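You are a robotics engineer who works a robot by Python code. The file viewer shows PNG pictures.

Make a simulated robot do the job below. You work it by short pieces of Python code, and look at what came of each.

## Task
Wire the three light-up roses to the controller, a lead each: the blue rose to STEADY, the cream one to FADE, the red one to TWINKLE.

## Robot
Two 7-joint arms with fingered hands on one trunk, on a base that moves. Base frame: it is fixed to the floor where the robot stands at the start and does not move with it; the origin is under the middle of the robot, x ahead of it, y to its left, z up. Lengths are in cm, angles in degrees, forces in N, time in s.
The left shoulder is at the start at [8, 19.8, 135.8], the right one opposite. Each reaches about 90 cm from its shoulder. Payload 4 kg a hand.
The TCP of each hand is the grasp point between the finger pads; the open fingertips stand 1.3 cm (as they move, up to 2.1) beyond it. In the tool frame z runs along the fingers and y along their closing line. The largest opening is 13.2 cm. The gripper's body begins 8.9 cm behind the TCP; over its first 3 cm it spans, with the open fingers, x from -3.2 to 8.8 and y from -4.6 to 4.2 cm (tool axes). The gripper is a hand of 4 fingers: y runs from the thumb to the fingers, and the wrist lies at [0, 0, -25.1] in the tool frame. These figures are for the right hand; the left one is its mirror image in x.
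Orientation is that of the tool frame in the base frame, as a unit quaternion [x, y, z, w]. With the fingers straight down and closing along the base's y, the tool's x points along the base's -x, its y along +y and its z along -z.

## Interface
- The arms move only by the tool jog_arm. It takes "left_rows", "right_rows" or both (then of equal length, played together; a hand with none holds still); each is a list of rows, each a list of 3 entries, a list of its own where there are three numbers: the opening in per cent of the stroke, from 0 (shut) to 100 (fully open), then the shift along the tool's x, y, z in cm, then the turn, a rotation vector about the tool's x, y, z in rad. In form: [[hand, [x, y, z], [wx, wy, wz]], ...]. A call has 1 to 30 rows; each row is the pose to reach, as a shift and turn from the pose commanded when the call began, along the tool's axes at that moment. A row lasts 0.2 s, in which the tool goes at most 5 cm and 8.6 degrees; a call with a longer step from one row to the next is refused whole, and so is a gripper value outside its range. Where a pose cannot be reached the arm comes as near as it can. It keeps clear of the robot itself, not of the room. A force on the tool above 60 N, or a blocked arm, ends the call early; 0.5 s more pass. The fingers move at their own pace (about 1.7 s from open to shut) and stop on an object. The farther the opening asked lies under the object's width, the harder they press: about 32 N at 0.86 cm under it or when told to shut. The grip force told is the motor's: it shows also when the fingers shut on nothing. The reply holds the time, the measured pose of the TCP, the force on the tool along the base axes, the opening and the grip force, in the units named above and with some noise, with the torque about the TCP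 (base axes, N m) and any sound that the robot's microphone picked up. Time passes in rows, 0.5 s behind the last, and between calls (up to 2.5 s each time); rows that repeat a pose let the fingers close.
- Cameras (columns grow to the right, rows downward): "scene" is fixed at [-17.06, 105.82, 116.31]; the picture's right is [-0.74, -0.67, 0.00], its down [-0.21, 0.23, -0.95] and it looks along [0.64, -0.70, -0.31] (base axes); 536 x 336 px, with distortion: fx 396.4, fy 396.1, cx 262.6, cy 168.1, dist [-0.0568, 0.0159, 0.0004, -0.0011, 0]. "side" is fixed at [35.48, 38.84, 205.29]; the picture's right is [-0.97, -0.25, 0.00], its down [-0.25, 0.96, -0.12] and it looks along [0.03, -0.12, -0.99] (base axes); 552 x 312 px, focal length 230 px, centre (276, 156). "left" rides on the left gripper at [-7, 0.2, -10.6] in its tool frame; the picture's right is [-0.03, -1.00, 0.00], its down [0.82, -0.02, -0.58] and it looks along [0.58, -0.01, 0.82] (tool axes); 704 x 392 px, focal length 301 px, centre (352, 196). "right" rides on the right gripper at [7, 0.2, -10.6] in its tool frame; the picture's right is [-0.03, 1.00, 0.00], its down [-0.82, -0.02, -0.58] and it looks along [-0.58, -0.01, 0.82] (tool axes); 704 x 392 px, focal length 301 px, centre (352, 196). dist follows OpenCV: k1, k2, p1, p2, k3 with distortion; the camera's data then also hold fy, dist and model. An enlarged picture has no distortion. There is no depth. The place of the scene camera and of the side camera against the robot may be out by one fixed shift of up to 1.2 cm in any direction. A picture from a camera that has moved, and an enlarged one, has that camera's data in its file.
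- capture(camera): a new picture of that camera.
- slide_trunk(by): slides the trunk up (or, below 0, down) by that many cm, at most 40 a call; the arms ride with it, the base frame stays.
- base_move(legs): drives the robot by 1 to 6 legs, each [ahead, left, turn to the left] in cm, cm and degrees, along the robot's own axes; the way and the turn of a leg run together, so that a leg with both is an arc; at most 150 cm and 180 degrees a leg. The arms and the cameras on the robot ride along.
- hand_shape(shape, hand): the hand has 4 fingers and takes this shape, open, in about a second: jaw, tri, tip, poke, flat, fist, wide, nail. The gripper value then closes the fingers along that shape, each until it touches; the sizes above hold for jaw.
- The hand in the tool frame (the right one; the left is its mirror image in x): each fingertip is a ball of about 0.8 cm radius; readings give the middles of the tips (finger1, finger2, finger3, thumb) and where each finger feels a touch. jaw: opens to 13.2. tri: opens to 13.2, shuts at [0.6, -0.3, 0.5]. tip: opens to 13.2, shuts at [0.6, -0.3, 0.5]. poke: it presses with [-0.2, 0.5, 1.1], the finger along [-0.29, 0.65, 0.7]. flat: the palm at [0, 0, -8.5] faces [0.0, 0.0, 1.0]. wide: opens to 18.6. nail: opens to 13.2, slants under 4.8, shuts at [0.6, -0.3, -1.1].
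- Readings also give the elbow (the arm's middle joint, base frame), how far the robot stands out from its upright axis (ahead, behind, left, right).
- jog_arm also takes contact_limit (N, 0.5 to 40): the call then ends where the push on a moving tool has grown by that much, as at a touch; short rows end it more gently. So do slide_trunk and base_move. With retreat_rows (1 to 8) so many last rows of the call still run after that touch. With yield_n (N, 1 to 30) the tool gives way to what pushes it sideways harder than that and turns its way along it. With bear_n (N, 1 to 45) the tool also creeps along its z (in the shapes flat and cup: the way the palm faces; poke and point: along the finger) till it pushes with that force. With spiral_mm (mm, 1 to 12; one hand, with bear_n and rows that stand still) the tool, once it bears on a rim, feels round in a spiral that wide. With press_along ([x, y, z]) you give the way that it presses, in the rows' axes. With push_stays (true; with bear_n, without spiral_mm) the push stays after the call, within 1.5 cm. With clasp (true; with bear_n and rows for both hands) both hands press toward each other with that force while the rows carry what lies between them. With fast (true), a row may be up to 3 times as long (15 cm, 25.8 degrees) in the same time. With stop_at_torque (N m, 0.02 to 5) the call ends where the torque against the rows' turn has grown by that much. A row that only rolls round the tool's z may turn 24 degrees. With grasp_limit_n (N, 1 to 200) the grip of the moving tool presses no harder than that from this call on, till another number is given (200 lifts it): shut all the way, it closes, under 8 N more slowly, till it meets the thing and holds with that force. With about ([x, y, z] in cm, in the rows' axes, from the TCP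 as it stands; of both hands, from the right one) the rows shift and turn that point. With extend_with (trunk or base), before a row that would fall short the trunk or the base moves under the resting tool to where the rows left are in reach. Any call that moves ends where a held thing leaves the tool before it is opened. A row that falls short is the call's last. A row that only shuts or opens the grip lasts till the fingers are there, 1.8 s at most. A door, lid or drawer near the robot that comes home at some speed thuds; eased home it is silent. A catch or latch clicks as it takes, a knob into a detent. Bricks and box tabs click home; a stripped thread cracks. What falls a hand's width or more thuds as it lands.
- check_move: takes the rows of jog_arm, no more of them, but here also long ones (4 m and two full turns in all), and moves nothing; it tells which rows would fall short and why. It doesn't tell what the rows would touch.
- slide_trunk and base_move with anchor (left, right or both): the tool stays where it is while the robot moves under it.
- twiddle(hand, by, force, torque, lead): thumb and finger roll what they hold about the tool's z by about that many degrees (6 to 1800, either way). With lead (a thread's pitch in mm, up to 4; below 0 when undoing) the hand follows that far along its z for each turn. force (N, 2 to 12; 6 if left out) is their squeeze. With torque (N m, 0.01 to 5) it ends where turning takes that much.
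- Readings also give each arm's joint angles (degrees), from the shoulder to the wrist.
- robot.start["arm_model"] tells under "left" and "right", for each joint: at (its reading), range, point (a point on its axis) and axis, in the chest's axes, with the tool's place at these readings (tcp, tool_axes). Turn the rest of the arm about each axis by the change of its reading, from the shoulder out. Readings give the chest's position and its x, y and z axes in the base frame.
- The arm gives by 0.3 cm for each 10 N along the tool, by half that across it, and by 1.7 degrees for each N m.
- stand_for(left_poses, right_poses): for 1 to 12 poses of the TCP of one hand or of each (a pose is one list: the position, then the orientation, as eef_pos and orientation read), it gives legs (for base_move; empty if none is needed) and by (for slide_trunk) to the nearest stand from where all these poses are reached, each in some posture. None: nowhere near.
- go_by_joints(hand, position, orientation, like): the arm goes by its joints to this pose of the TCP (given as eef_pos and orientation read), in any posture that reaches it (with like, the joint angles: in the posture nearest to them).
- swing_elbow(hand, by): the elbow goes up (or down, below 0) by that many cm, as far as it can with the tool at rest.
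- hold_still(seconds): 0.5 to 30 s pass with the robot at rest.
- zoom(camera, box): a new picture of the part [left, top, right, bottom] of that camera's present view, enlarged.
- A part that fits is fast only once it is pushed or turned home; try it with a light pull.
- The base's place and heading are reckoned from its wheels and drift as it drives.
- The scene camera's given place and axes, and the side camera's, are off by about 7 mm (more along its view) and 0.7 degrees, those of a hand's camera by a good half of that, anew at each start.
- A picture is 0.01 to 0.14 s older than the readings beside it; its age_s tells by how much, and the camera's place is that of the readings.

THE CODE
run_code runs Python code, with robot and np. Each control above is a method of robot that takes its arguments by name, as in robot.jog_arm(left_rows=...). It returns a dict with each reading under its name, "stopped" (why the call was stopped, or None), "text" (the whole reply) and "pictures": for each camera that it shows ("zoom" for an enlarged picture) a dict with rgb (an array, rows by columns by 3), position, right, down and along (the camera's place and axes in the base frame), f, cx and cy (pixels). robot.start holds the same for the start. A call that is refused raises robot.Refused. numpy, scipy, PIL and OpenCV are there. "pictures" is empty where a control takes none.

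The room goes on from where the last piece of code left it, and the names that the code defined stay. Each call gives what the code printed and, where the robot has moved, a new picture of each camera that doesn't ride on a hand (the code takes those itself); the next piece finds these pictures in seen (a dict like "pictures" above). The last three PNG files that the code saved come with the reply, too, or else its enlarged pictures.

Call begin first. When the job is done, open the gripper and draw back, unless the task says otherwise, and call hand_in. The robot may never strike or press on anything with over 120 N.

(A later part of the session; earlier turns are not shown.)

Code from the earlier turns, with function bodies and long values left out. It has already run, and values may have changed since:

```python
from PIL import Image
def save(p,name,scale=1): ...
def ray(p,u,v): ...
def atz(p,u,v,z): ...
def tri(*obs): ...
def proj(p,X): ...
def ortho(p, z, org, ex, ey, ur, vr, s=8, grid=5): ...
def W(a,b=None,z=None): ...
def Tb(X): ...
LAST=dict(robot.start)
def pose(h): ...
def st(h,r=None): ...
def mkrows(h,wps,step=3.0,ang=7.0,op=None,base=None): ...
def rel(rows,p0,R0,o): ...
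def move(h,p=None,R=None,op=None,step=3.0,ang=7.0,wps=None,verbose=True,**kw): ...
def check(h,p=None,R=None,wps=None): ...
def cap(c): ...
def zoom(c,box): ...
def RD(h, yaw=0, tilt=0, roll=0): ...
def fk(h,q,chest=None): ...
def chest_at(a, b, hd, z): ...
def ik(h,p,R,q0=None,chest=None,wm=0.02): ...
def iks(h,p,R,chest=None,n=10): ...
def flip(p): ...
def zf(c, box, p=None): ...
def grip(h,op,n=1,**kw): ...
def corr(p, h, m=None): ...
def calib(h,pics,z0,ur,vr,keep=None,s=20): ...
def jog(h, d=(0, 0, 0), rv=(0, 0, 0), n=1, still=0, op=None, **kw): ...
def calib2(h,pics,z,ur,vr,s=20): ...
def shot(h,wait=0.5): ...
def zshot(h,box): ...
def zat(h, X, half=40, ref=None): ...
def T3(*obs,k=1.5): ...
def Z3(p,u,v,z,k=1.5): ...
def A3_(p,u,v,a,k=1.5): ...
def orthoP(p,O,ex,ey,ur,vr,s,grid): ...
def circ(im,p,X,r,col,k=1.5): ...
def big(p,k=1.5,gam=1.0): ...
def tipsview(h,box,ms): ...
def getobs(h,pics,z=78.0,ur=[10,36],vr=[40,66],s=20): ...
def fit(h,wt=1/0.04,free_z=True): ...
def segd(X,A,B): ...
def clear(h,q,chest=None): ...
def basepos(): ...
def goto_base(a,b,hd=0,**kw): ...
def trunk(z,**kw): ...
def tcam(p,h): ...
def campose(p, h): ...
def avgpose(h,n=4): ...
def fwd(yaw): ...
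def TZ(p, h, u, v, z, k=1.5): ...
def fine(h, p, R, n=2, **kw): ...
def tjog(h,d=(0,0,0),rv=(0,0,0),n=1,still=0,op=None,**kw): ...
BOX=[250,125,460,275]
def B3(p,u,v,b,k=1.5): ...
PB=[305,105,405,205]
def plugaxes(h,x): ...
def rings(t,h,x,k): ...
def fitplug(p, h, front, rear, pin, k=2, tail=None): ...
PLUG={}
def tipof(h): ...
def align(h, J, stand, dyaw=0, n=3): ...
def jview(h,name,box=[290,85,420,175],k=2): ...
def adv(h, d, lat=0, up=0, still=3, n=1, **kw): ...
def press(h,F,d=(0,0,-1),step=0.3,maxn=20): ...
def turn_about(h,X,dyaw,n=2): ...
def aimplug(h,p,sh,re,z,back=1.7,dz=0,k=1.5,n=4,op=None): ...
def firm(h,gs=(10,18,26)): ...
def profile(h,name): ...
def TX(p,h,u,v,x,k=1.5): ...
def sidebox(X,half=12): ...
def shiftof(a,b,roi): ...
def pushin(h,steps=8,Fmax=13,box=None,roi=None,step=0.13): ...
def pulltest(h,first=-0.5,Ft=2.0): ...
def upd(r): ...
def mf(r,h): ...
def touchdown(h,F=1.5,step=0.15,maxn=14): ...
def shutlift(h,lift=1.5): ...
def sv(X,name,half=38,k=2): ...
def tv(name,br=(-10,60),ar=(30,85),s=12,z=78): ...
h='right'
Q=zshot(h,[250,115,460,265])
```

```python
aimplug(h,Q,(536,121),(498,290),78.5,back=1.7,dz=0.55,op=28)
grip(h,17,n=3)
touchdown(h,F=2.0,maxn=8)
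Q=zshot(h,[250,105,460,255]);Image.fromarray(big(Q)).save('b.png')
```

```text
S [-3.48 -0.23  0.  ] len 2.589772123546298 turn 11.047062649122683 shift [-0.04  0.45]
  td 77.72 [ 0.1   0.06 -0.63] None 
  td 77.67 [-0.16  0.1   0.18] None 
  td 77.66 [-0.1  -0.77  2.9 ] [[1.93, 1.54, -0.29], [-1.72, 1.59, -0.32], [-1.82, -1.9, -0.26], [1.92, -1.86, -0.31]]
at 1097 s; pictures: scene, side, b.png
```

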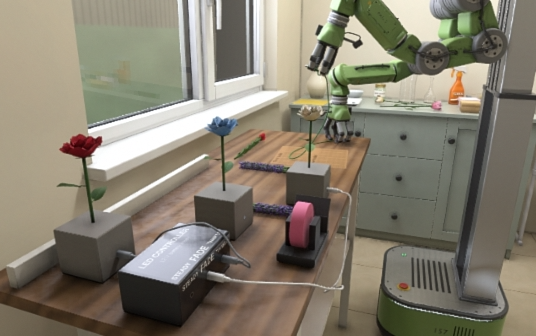

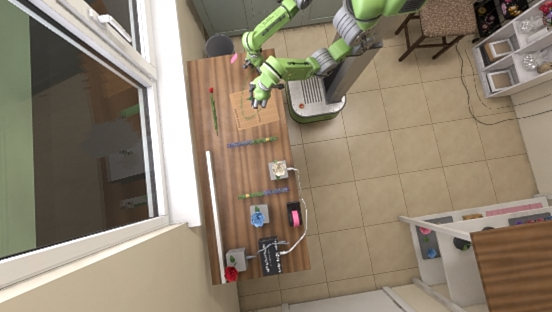

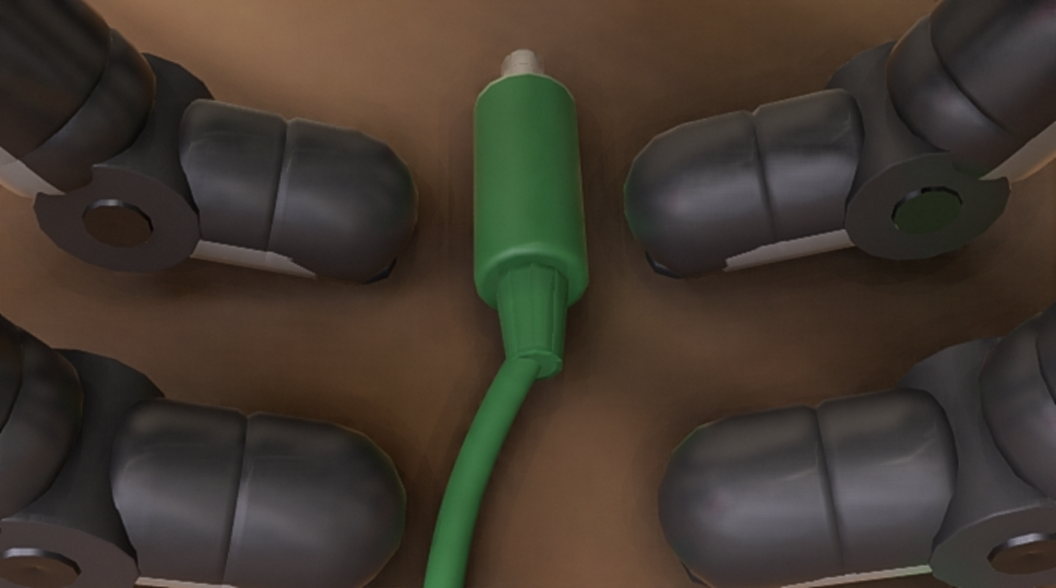

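```python
shutlift(h,1.0)
tc=LAST[h+'_touch']
if tc and tc[1] and tc[1][2]<-0.7: firm(h)
Q=zshot(h,[250,105,460,255]);Image.fromarray(big(Q)).save('b.png')
```

```text
shut None 0.1 [[1.82, 0.53, -0.99], [-1.79, 1.2, -1.11], [-1.77, -1.43, -1.14], [1.86, -0.71, -1.04]] [[1.75, 0.54, -0.31], None, [-1.72, -0.65, -0.89], [1.95, -0.77, -0.29]]
 shut None 5.1 [[1.74, 0.65, -1.14], [-1.78, 1.11, -1.09], [-1.73, -1.22, -1.1], [1.82, -0.76, -1.12]] [[1.86, 0.58, -0.38], [-2.03, 0.69, -1.02], [-1.71, -0.64, -0.98], [1.93, -0.8, -0.34]]
 lift None 4.8 [[1.74, 0.63, -1.04], [-1.78, 1.11, -1.09], [-1.78, -1.22, -1.1], [1.78, -0.84, -0.94]] [None, [-1.91, 0.66, -0.98], [-1.71, -0.71, -1.1], None]
10 None 9.9 [[1.81, 0.58, -1.07], [-1.82, 1.1, -1.23], [-1.69, -1.18, -1.14], [1.81, -0.83, -1.14]] [None, [-1.99, 0.54, -1.01], [-1.87, -0.79, -1.03], None]
18 None 18.3 [[1.81, 0.58, -1.07], [-1.85, 1.03, -1.25], [-1.7, -1.06, -1.2], [1.8, -0.65, -1.02]] [None, [-1.98, 0.54, -0.89], [-1.66, -0.64, -0.99], None]
26 None 26.2 [[1.81, 0.48, -0.98], [-1.85, 1.03, -1.25], [-1.7, -1.06, -1.2], [1.8, -0.65, -1.02]] [None, [-2.0, 0.58, -0.91], [-1.69, -0.56, -0.87], None]
at 1103 s; pictures: scene, side, b.png
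```

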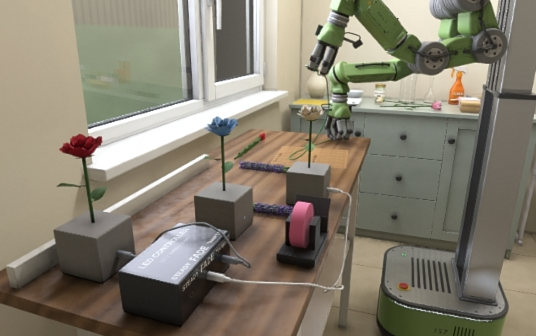

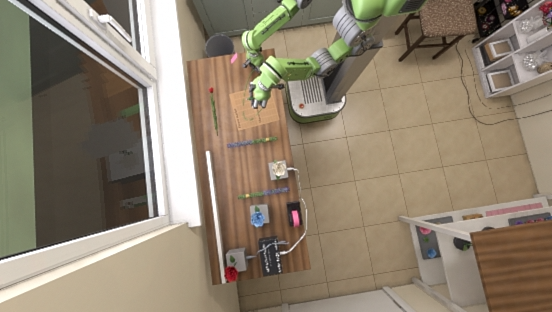

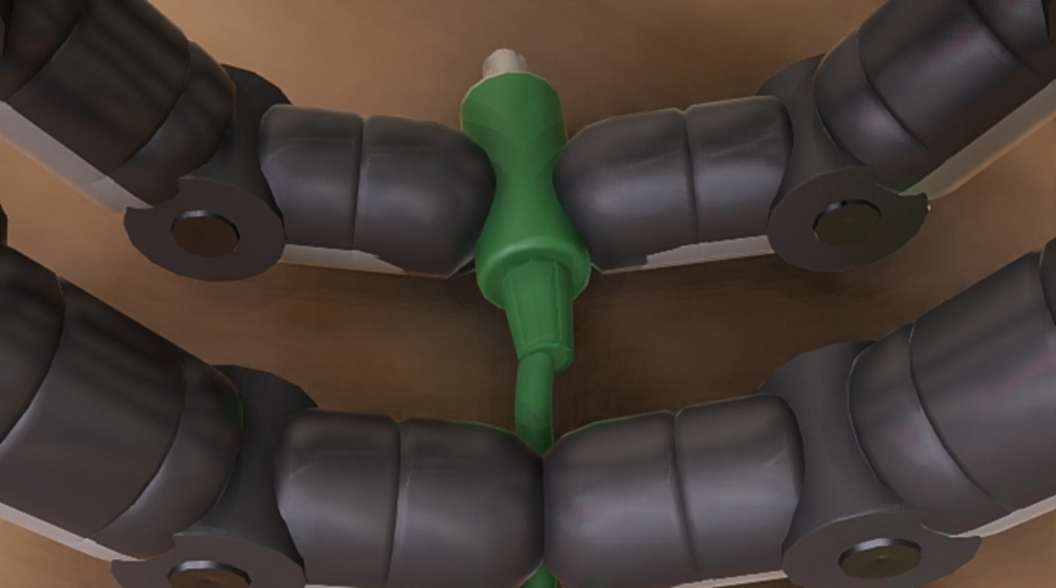

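```python
wr=[(W(49,-49,90),RD(h,-125)),(W(50,-55,97),RD(h,-65,5)),(W(50,-58,106),RD(h,0,22))]
t=check(h,wps=wr);print(t)
if t.startswith('every'):
    move(h,wps=wr,step=2,ang=6)
    move('left',W(52,-20,111),RD('left',0,30),step=2)
sv((55,-32,90),'a.png',half=60);
Q=zshot(h,PB);Image.fromarray(big(Q,2,0.7)).save('b.png')
QL=zshot('left',PB);Image.fromarray(big(QL,2,0.7)).save('c.png')
```

```text
every row is in reach
right fingertips at the last pose, as now bent (base frame): [[66.8, -34.0, 106.3], [69.6, -32.3, 107.8], [70.4, -34.2, 107.8], [67.3, -35.1, 106.3]]
right T [ 49.83 -58.08 105.97] x [-0.93 -0.01 -0.38] z [ 0.38  0.   -0.93] F [-0.3 -0.2 -1.4] w 0.0 g 26.5 stop None t 1109.7
left T [ 51.93 -19.87 110.8 ] x [ 0.87 -0.    0.5 ] z [ 0.5  -0.   -0.87] F [ 0.51  0.43 -0.6 ] w 0.0 g 25.8 stop None t 1110.9
at 1111 s; pictures: scene, side, a.png, b.png, c.png
```

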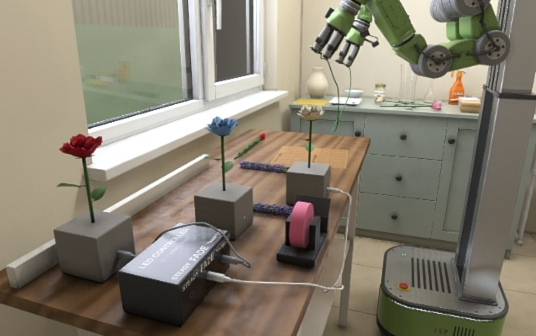

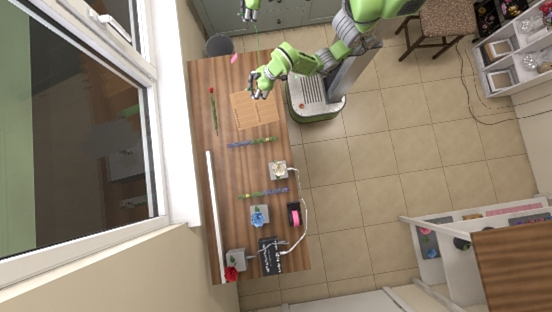

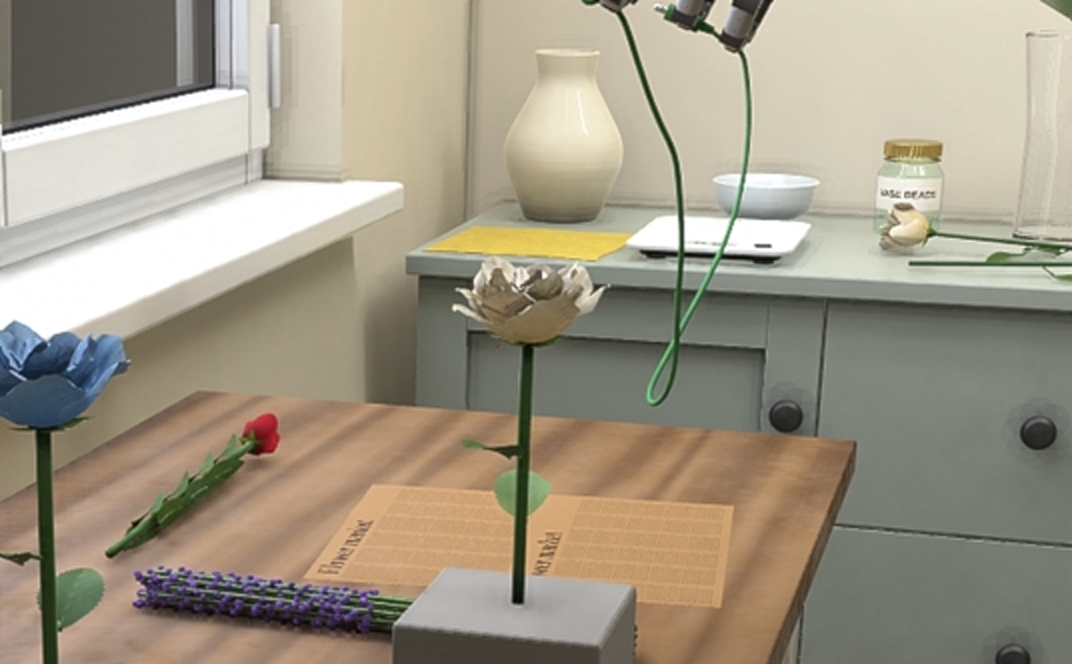

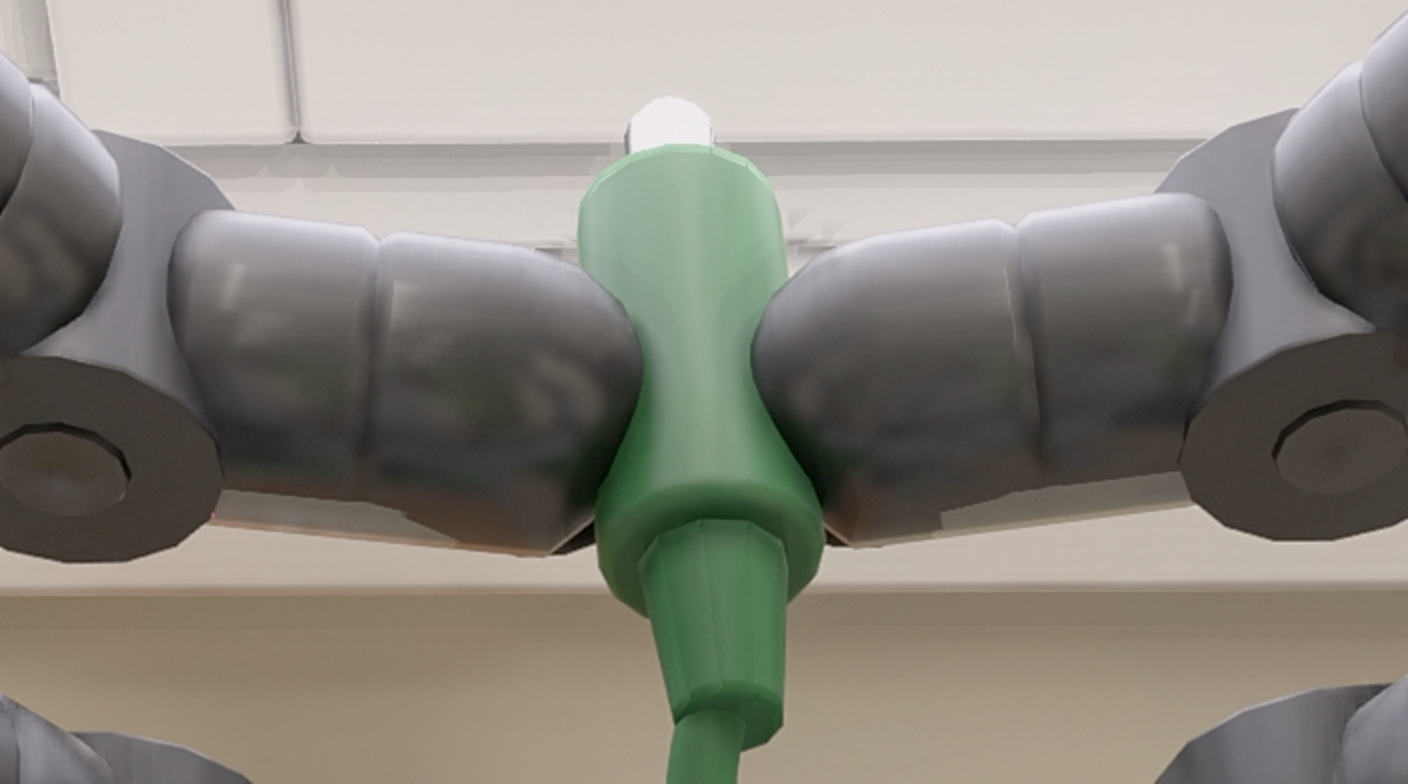

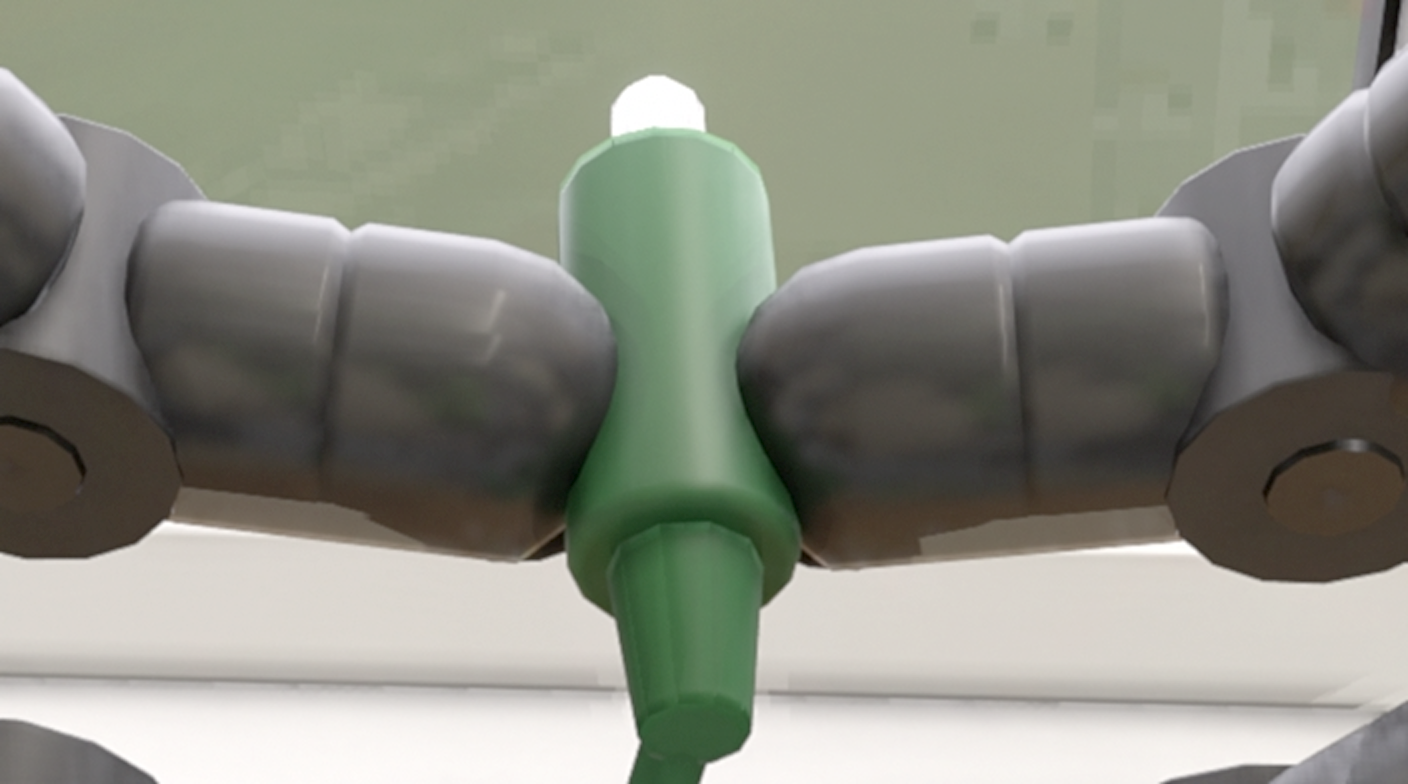

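```python
PLUG['right'],im1=fitplug(Q,'right',(578,783,144),(596,824,550),(670,97))
PLUG['left'],im2=fitplug(QL,'left',(559,769,127),(566,800,555),(658,74))
Image.fromarray(np.hstack([im1[:,450:950],im2[:,450:950]])).save('a.png')
goto_base(-16,-48)
b0=basepos()[1]
wr=[(W(28,b0-10,98),RD('right',0,8)),(W(24,b0-10,86),RD('right',0,0))]
wl=[(W(32,b0+18,100),RD('left',0,10)),(W(30,b0+11,93),RD('left',0,0))]
print(check('right',wps=wr));print(check('left',wps=wl));print(LAST['chest position'])
```

```text
shoulder [-3.57  0.02 -0.71] yaw,pitch [ 2.25 -1.51] tip [-4.52  0.06 -0.69] res [-0.2  -0.27 -0.66 -0.51  0.62  0.73  0.54  0.67  1.58 -0.5 ]
shoulder [ 3.68 -0.12 -0.85] yaw,pitch [-3.85  0.53] tip [ 4.63 -0.19 -0.86] res [-0.08 -0.01 -0.44 -0.34  0.37  0.38  0.1   0.53  0.98  0.18]
base [-15.73 -47.89  -1.1 ] None
every row is in reach
right fingertips at the last pose, as now bent (base frame): [[43.1, -43.9, 87.1], [46.2, -42.1, 87.3], [47.0, -44.0, 87.3], [43.5, -45.1, 87.1]]
every row is in reach
left fingertips at the last pose, as now bent (base frame): [[40.8, -23.2, 94.0], [44.4, -22.4, 94.2], [43.6, -20.5, 94.2], [40.3, -22.2, 94.0]]
[4.16, -50.12, 128.31]
at 1114 s; pictures: scene, side, a.png
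```

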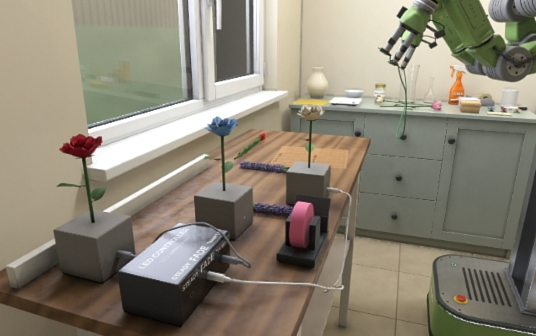

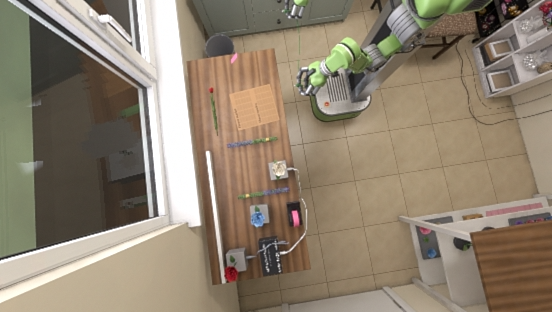

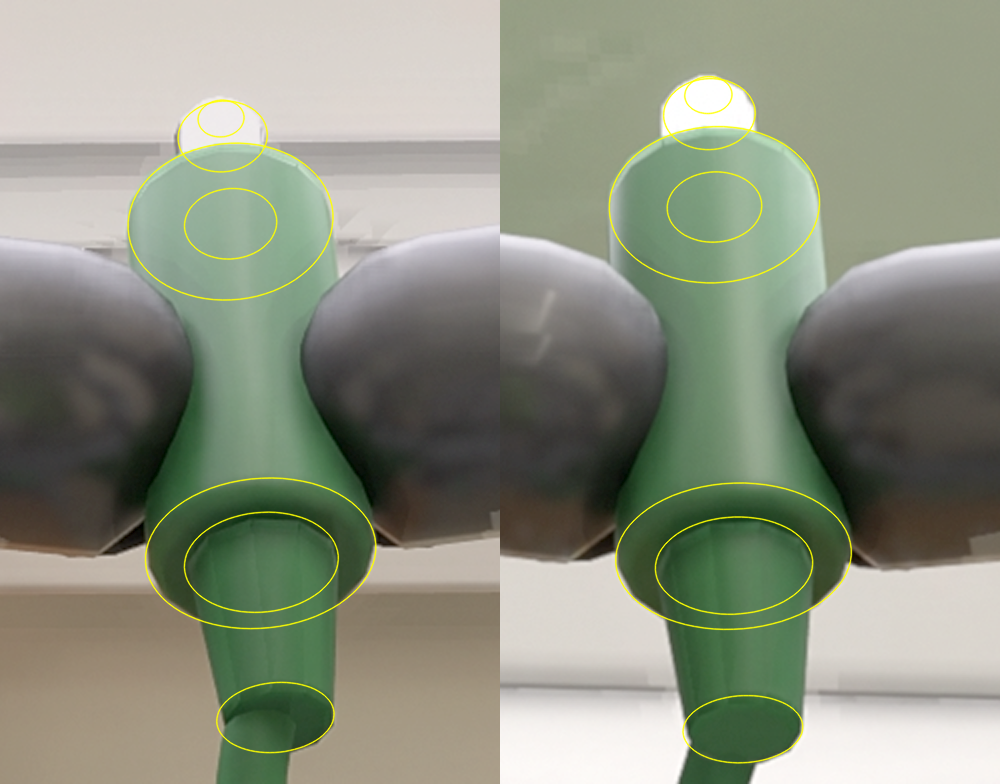

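```python
trunk(134)
r=move('right',wps=wr,step=2,ang=5)
r2=move('left',wps=wl,step=2,ang=5)
if not(r['stopped'] or r2['stopped']):
    goto_base(-16,18)
    st('left');st('right')
    P=shot('left');Image.fromarray(big(P)).save('c.png')
```

```text
chest 133.78 None
right T [ 23.87 -57.62  85.96] x [-1.    0.   -0.01] z [ 0.01  0.   -1.  ] F [-0.84 -0.95 -0.8 ] w 0.0 g 26.5 stop None t 1119.9
left T [ 30.18 -36.93  92.92] x [ 1. -0.  0.] z [ 0.  0. -1.] F [-0.59 -0.62  0.  ] w 0.0 g 26.4 stop None t 1123.7
base [-17.44  16.29   0.7 ] None
left T [28.21 28.05 92.88] x [1.   0.02 0.  ] z [ 0. -0. -1.] F [-0.13 -0.05  0.1 ] w 0.0 g 25.6 stop None t 1127.8
right T [22.65  7.08 85.93] x [-1.   -0.02  0.  ] z [-0.  0. -1.] F [ 0.53 -0.55  0.  ] w 0.0 g 26.1 stop None t 1127.8
at 1128 s; pictures: scene, side, c.png
```

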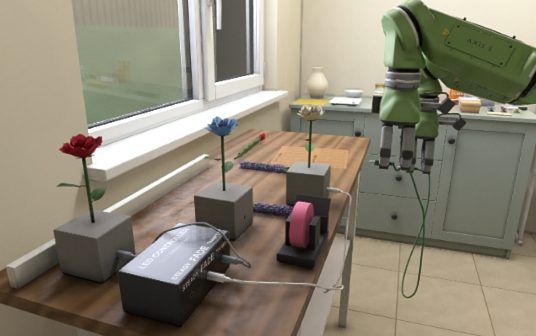

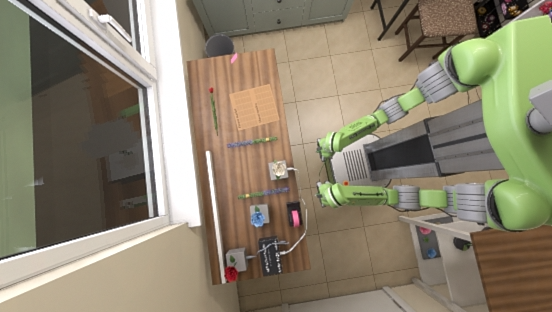

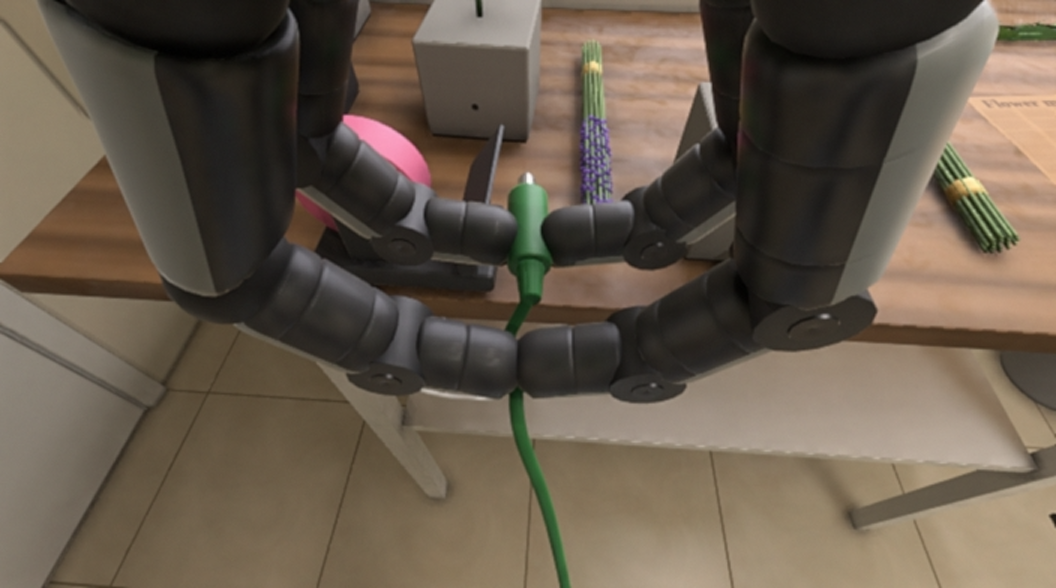

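```python
for nm,u,v,z in [('pot L',433,134,78),('pot R',526,141,78),('jack',475,107,81.3),('disp FR',492,291,78),('edge L',0,276,78),('edge L2',150,283,78),('edge R',1050,331,78),('lav far',592,43,79),('lav near',596,200,79.5),('cut top back',502,126,86.5),('pot top FL',413,41,86.3),('pot top FR',526,45,86.3)]:
    print(nm,Z3(P,u,v,z))
```

```text
pot L [56.53 38.22 78.  ]
pot R [55.95 29.76 78.  ]
jack [55.75 33.99 81.3 ]
disp FR [39.43 31.17 78.  ]
edge L [38.9  65.65 78.  ]
edge L2 [38.86 54.83 78.  ]
edge R [38.17 -4.71 78.  ]
lav far [71.79 23.56 79.  ]
lav near [47.09 24.04 79.5 ]
cut top back [45.69 30.62 86.5 ]
pot top FL [56.2  38.24 86.3 ]
pot top FR [56.02 29.74 86.3 ]
at 1128 s; pictures: none, as the robot has not moved
```

```python
goto_base(-10,16.3,0.7)
goto_base(-5.5,16.3,0.7,anchor='right')
st('left');st('right');h='left'
wl=[(W(44,27.3,92),RD(h,-3)),(W(50,27.3,91),RD(h,-3.5)),(W(50,27.3,85),RD(h,-3.5)),(W(50,34,85),RD(h,-4)),(W(50,34,80.6),RD(h,-4)),(W(52.4,34,80.6),RD(h,-4))]
print(check(h,wps=wl))
P=shot('left');Image.fromarray(big(P)).save('c.png')
```

```text
base [-9.89 16.39  0.6 ] None
base [-5.71 16.12  0.8 ] None
left T [40.3  28.18 92.78] x [1.   0.02 0.01] z [ 0.01 -0.   -1.  ] F [ 0.11 -0.26 -0.6 ] w 0.0 g 26.3 stop None t 1132.3
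right T [30.28  7.34 86.07] x [-1.   -0.02  0.  ] z [-0.  0. -1.] F [-0.43  0.51 -0.2 ] w 0.0 g 26.3 stop None t 1132.3
every row is in reach
left fingertips at the last pose, as now bent (base frame): [[33.1, 50.8, 81.7], [36.7, 51.4, 81.9], [36.0, 53.4, 81.9], [32.6, 51.9, 81.7]]
at 1133 s; pictures: scene, side, c.png
```

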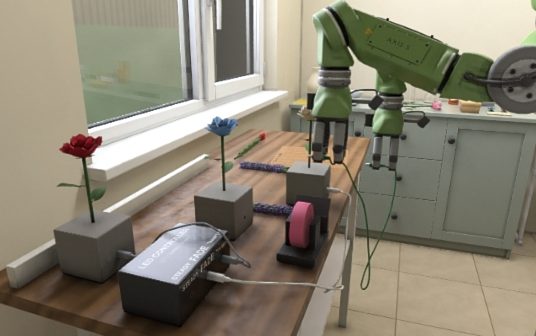

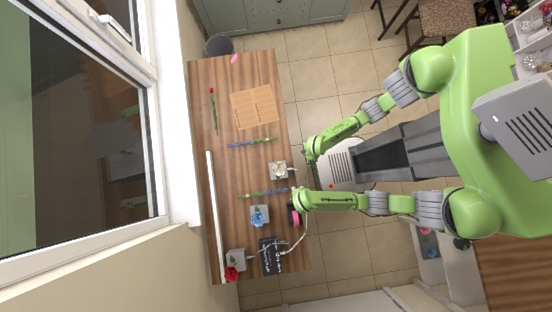

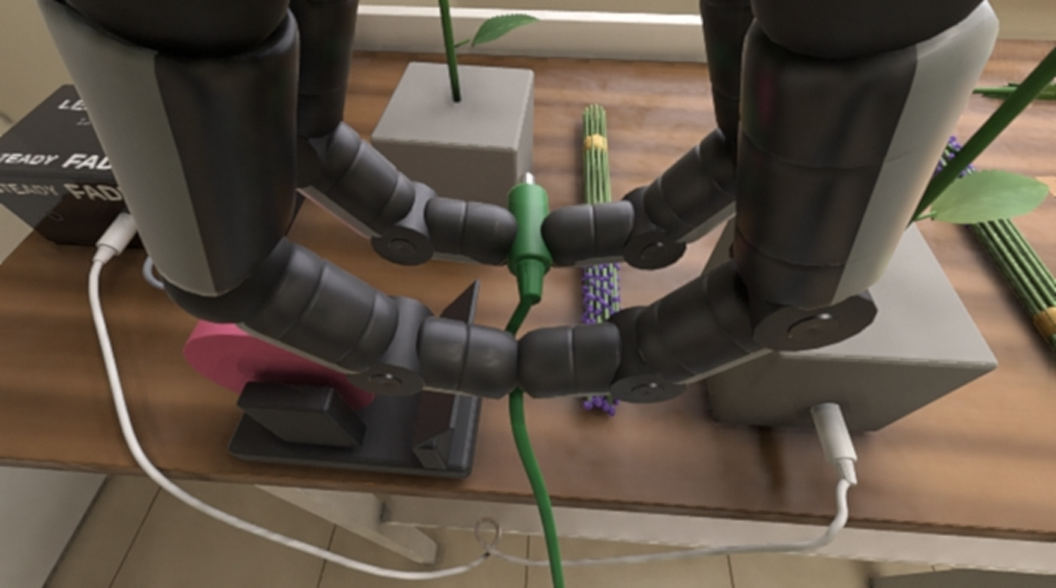

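```python
r=move(h,wps=[(W(45,28.3,92),RD(h,-3)),(W(50.1,28.5,91),RD(h,-4))],step=1.2,contact_limit=4)
P=shot('left');Image.fromarray(big(P)).save('c.png')
sv((47,30,86),'b.png',half=45);
```

```text
left T [49.94 28.59 91.11] x [ 1.   -0.07 -0.  ] z [-0.  0. -1.] F [-0.13 -0.05 -1.2 ] w 0.0 g 25.8 stop None t 1138.4
at 1139 s; pictures: scene, side, c.png, b.png
```

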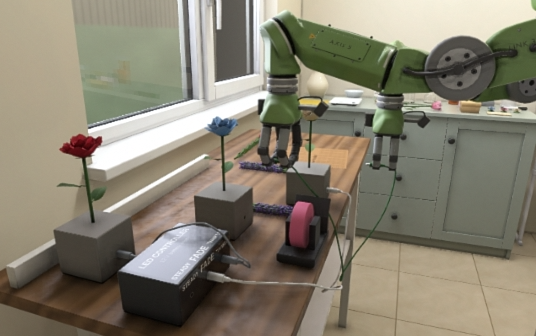

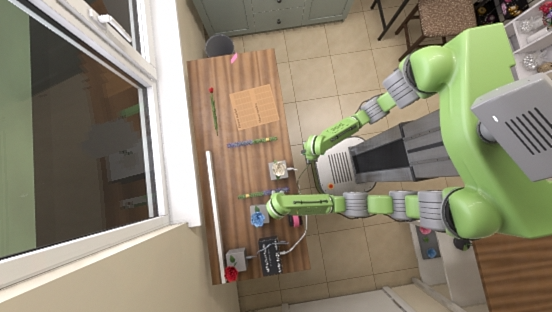

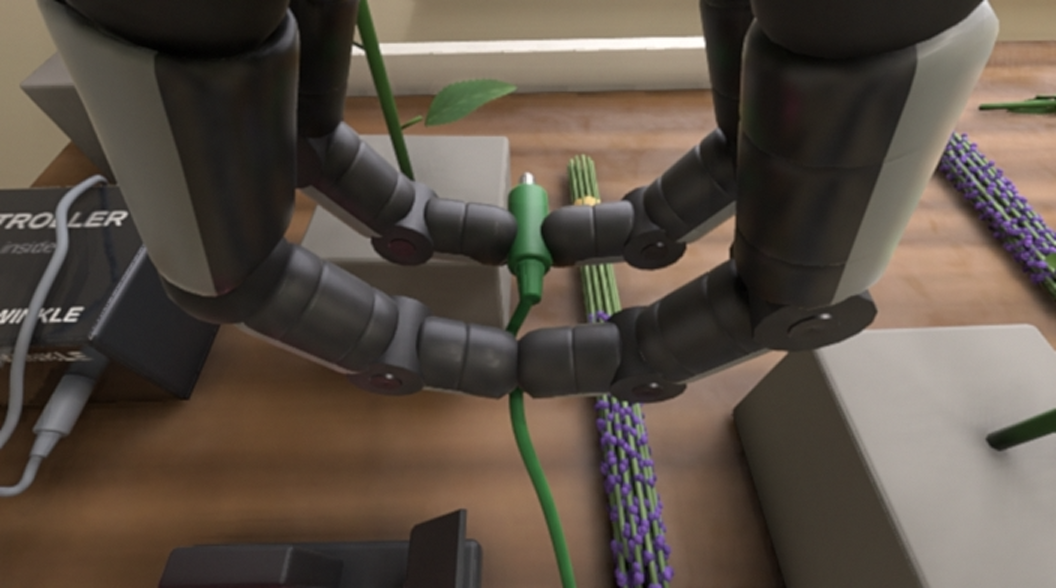

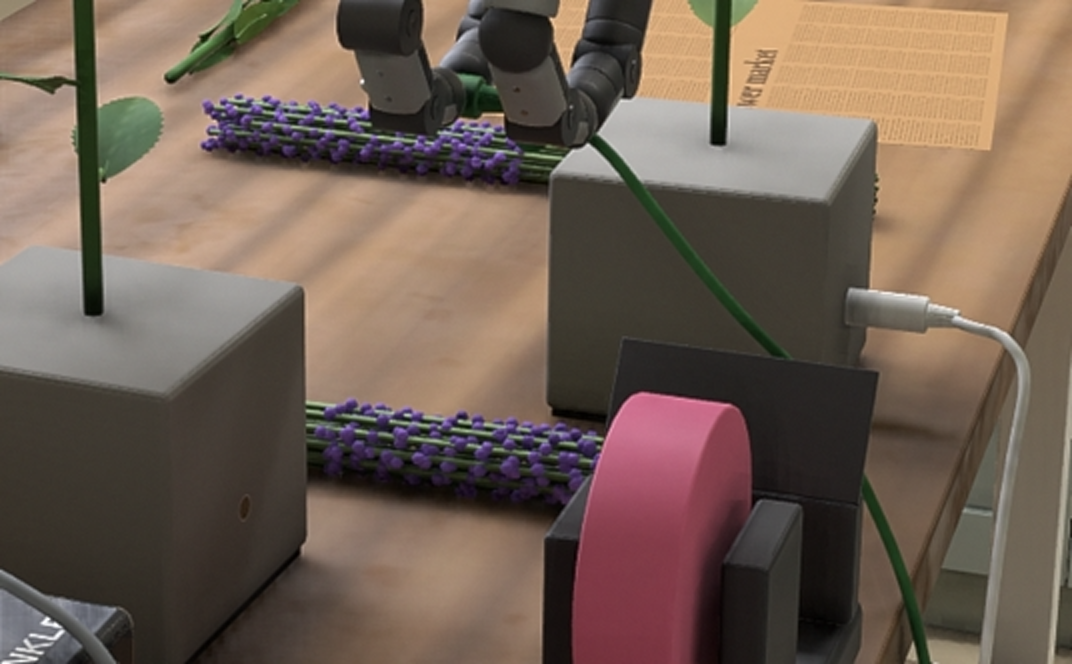

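```python
for nm,u,v,z in [('pot top FL',302,258,86.3),('pot top FR',510,265,86.3),('base back L',177,546,79.5),('base back R',476,540,79.5),('cut',464,510,86.5),('cut',464,510,87.5)]:
    print(nm,Z3(P,u,v,z))
r=move(h,wps=[(W(50.2,29,85),RD(h,-4)),(W(50.2,34,83.5),RD(h,-4))],step=0.8,contact_limit=3)
P=shot('left');Image.fromarray(big(P)).save('c.png')
sv((50,34,84),'b.png',half=40);
```

```text
pot top FL [56.45 38.21 86.3 ]
pot top FR [55.6  29.15 86.3 ]
base back L [46.38 43.89 79.5 ]
base back R [46.03 31.08 79.5 ]
cut [46.01 30.75 86.5 ]
cut [45.84 30.62 87.5 ]
left T [50.22 34.03 83.39] x [ 1.   -0.07  0.  ] z [ 0. -0. -1.] F [ 0.72 -0.09 -0.7 ] w 0.0 g 25.8 stop None t 1143.9
at 1144 s; pictures: scene, side, c.png, b.png
```

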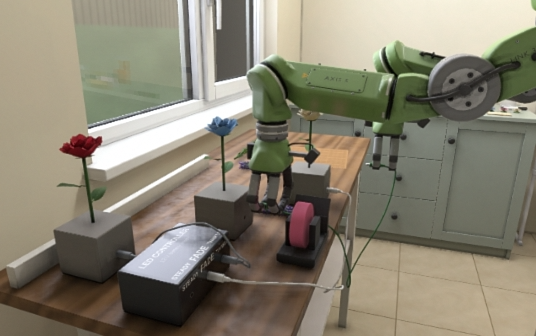

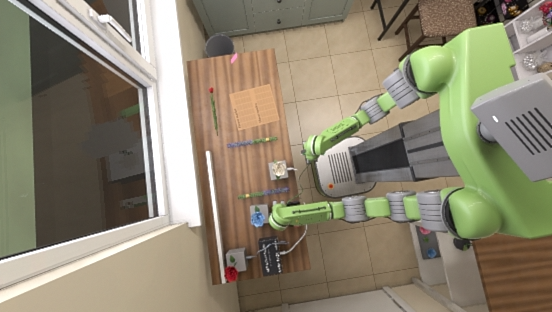

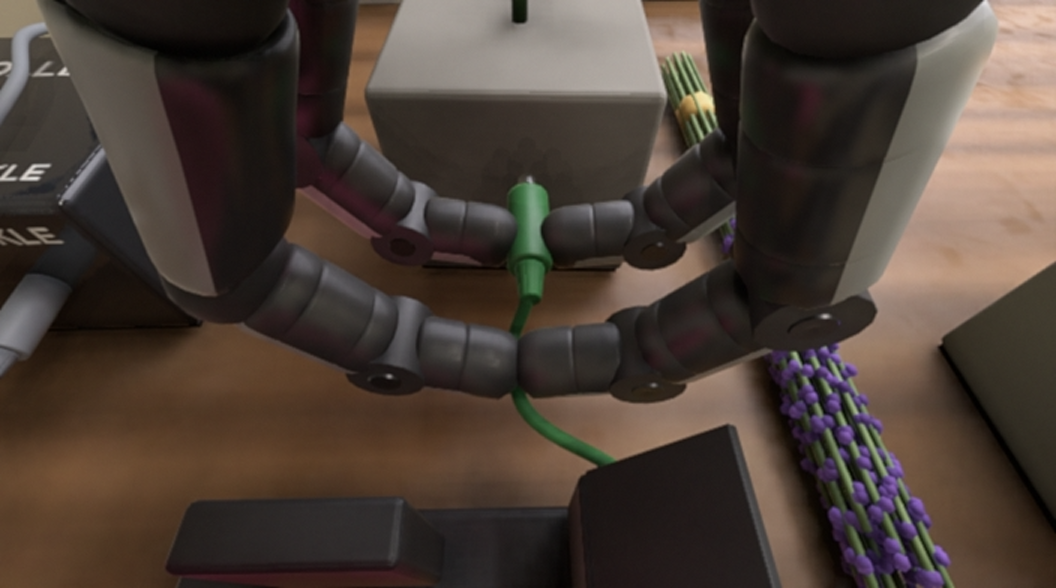

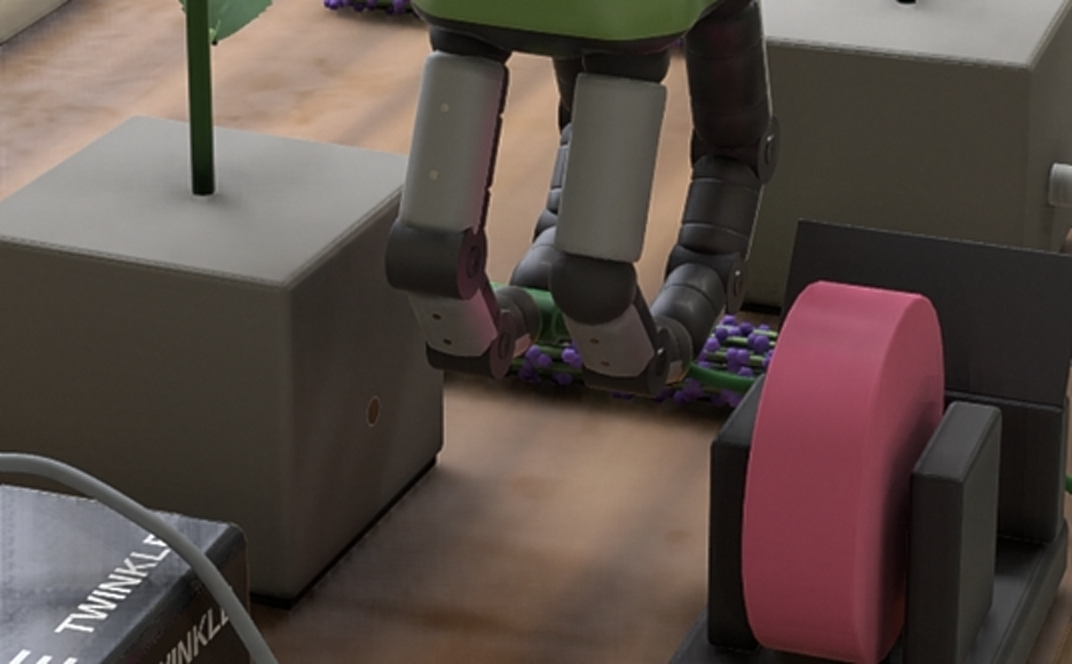

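```python
r=move(h,W(50.0,34,80.5),RD(h,-4),step=0.5,contact_limit=3)
P=shot('left');Image.fromarray(big(P)).save('c.png')
Q2=jview(h,'a.png',box=[280,70,430,175])
profile(h,'b.png');
```

```text
left T [50.13 33.97 80.49] x [ 1.   -0.07 -0.  ] z [-0. -0. -1.] F [ 0.38 -0.38  0.6 ] w 0.0 g 25.8 stop None t 1146.1
tip px [660.11 351.56]
slope of tool x 10.385997437974243
at 1147 s; pictures: scene, side, c.png, a.png, b.png
```

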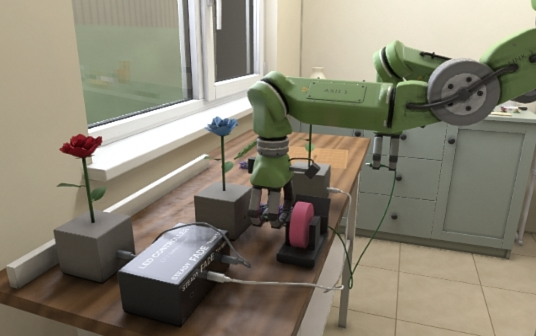

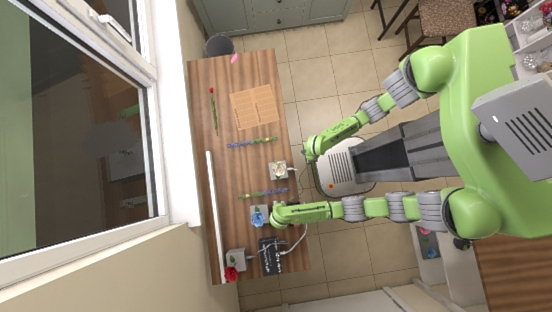

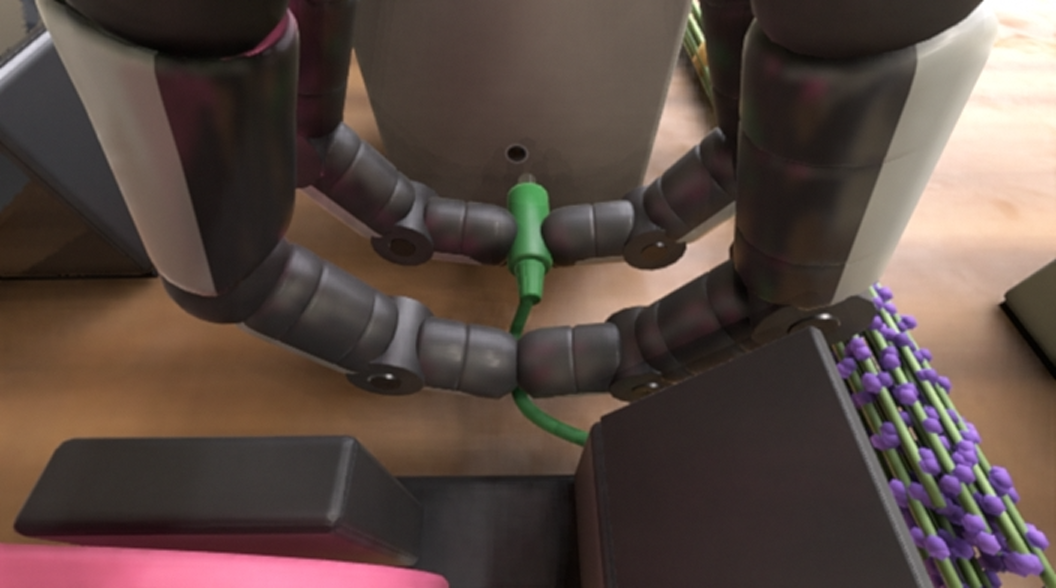

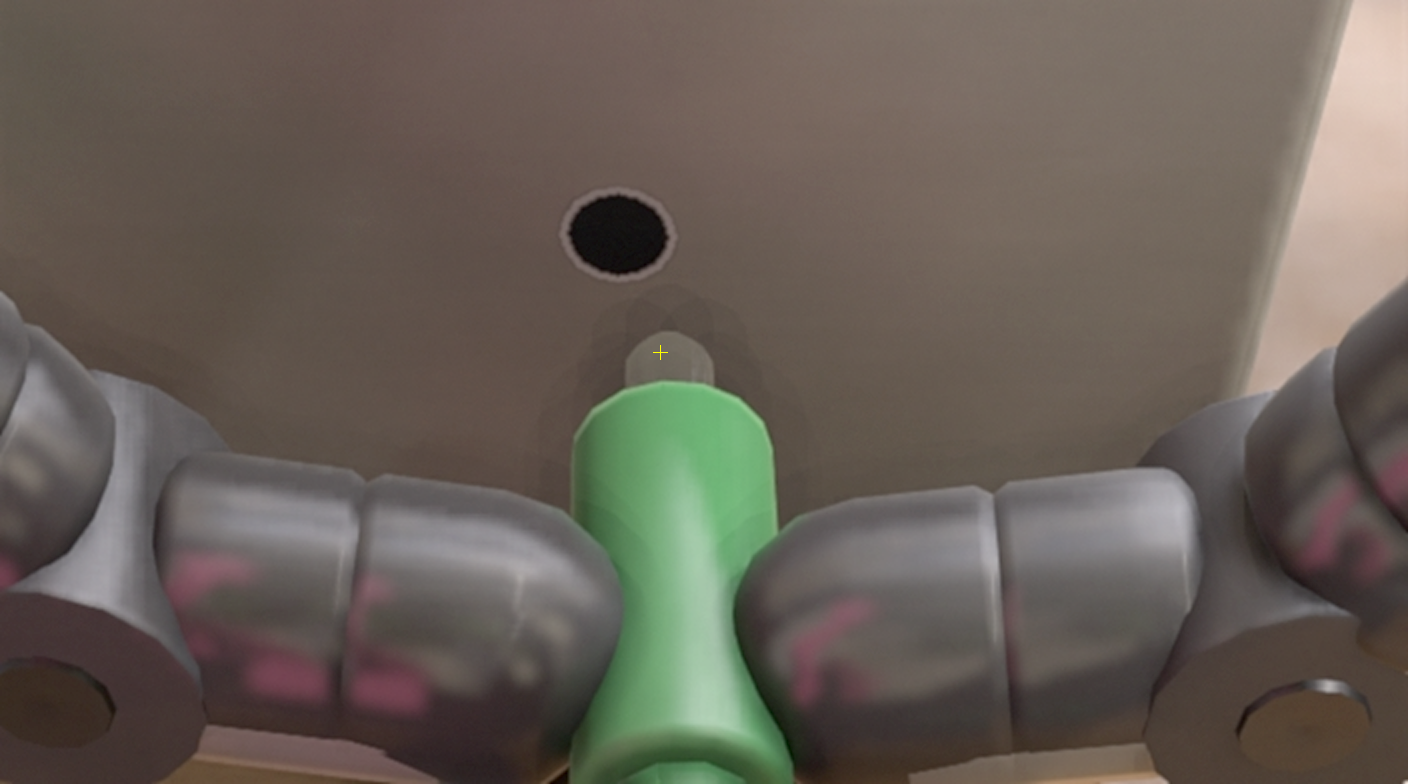

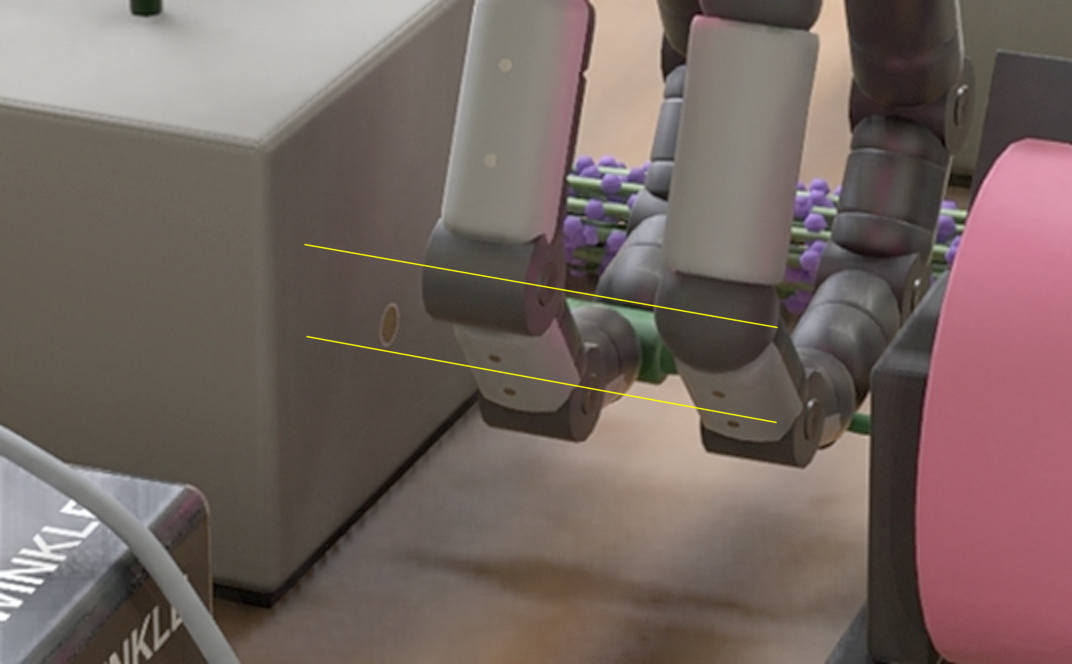

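```python
QL=zshot('left',PB);Image.fromarray(big(QL,2,0.7)).save('c.png')
J=TZ(Q2,h,618.5,234,81.22,2);print(J,tipof(h),TX(Q2,h,669,352,4.63,2))
PLUG['left']=np.array([3.68,-0.085,-0.85,-2.6,0.5]);print(tipof(h))
align(h,J,0.55,dyaw=-1,n=4);st(h)
upd(robot.hold_still(seconds=0.5))
Q3=jview(h,'a.png',box=[305,95,405,151])
```

```text
[ 6.17 -0.52 -0.55] [ 4.63 -0.19 -0.86] [ 4.63 -0.13 -0.86]
[ 4.63 -0.13 -0.86]
left T [50.97 34.21 80.31] x [ 1.   -0.08 -0.  ] z [-0. -0. -1.] F [-0.53 -0.21  0.5 ] w 0.0 g 26.3 stop None t 1148.4
tip px [640.52 310.64]
at 1149 s; pictures: scene, side, c.png, a.png
```

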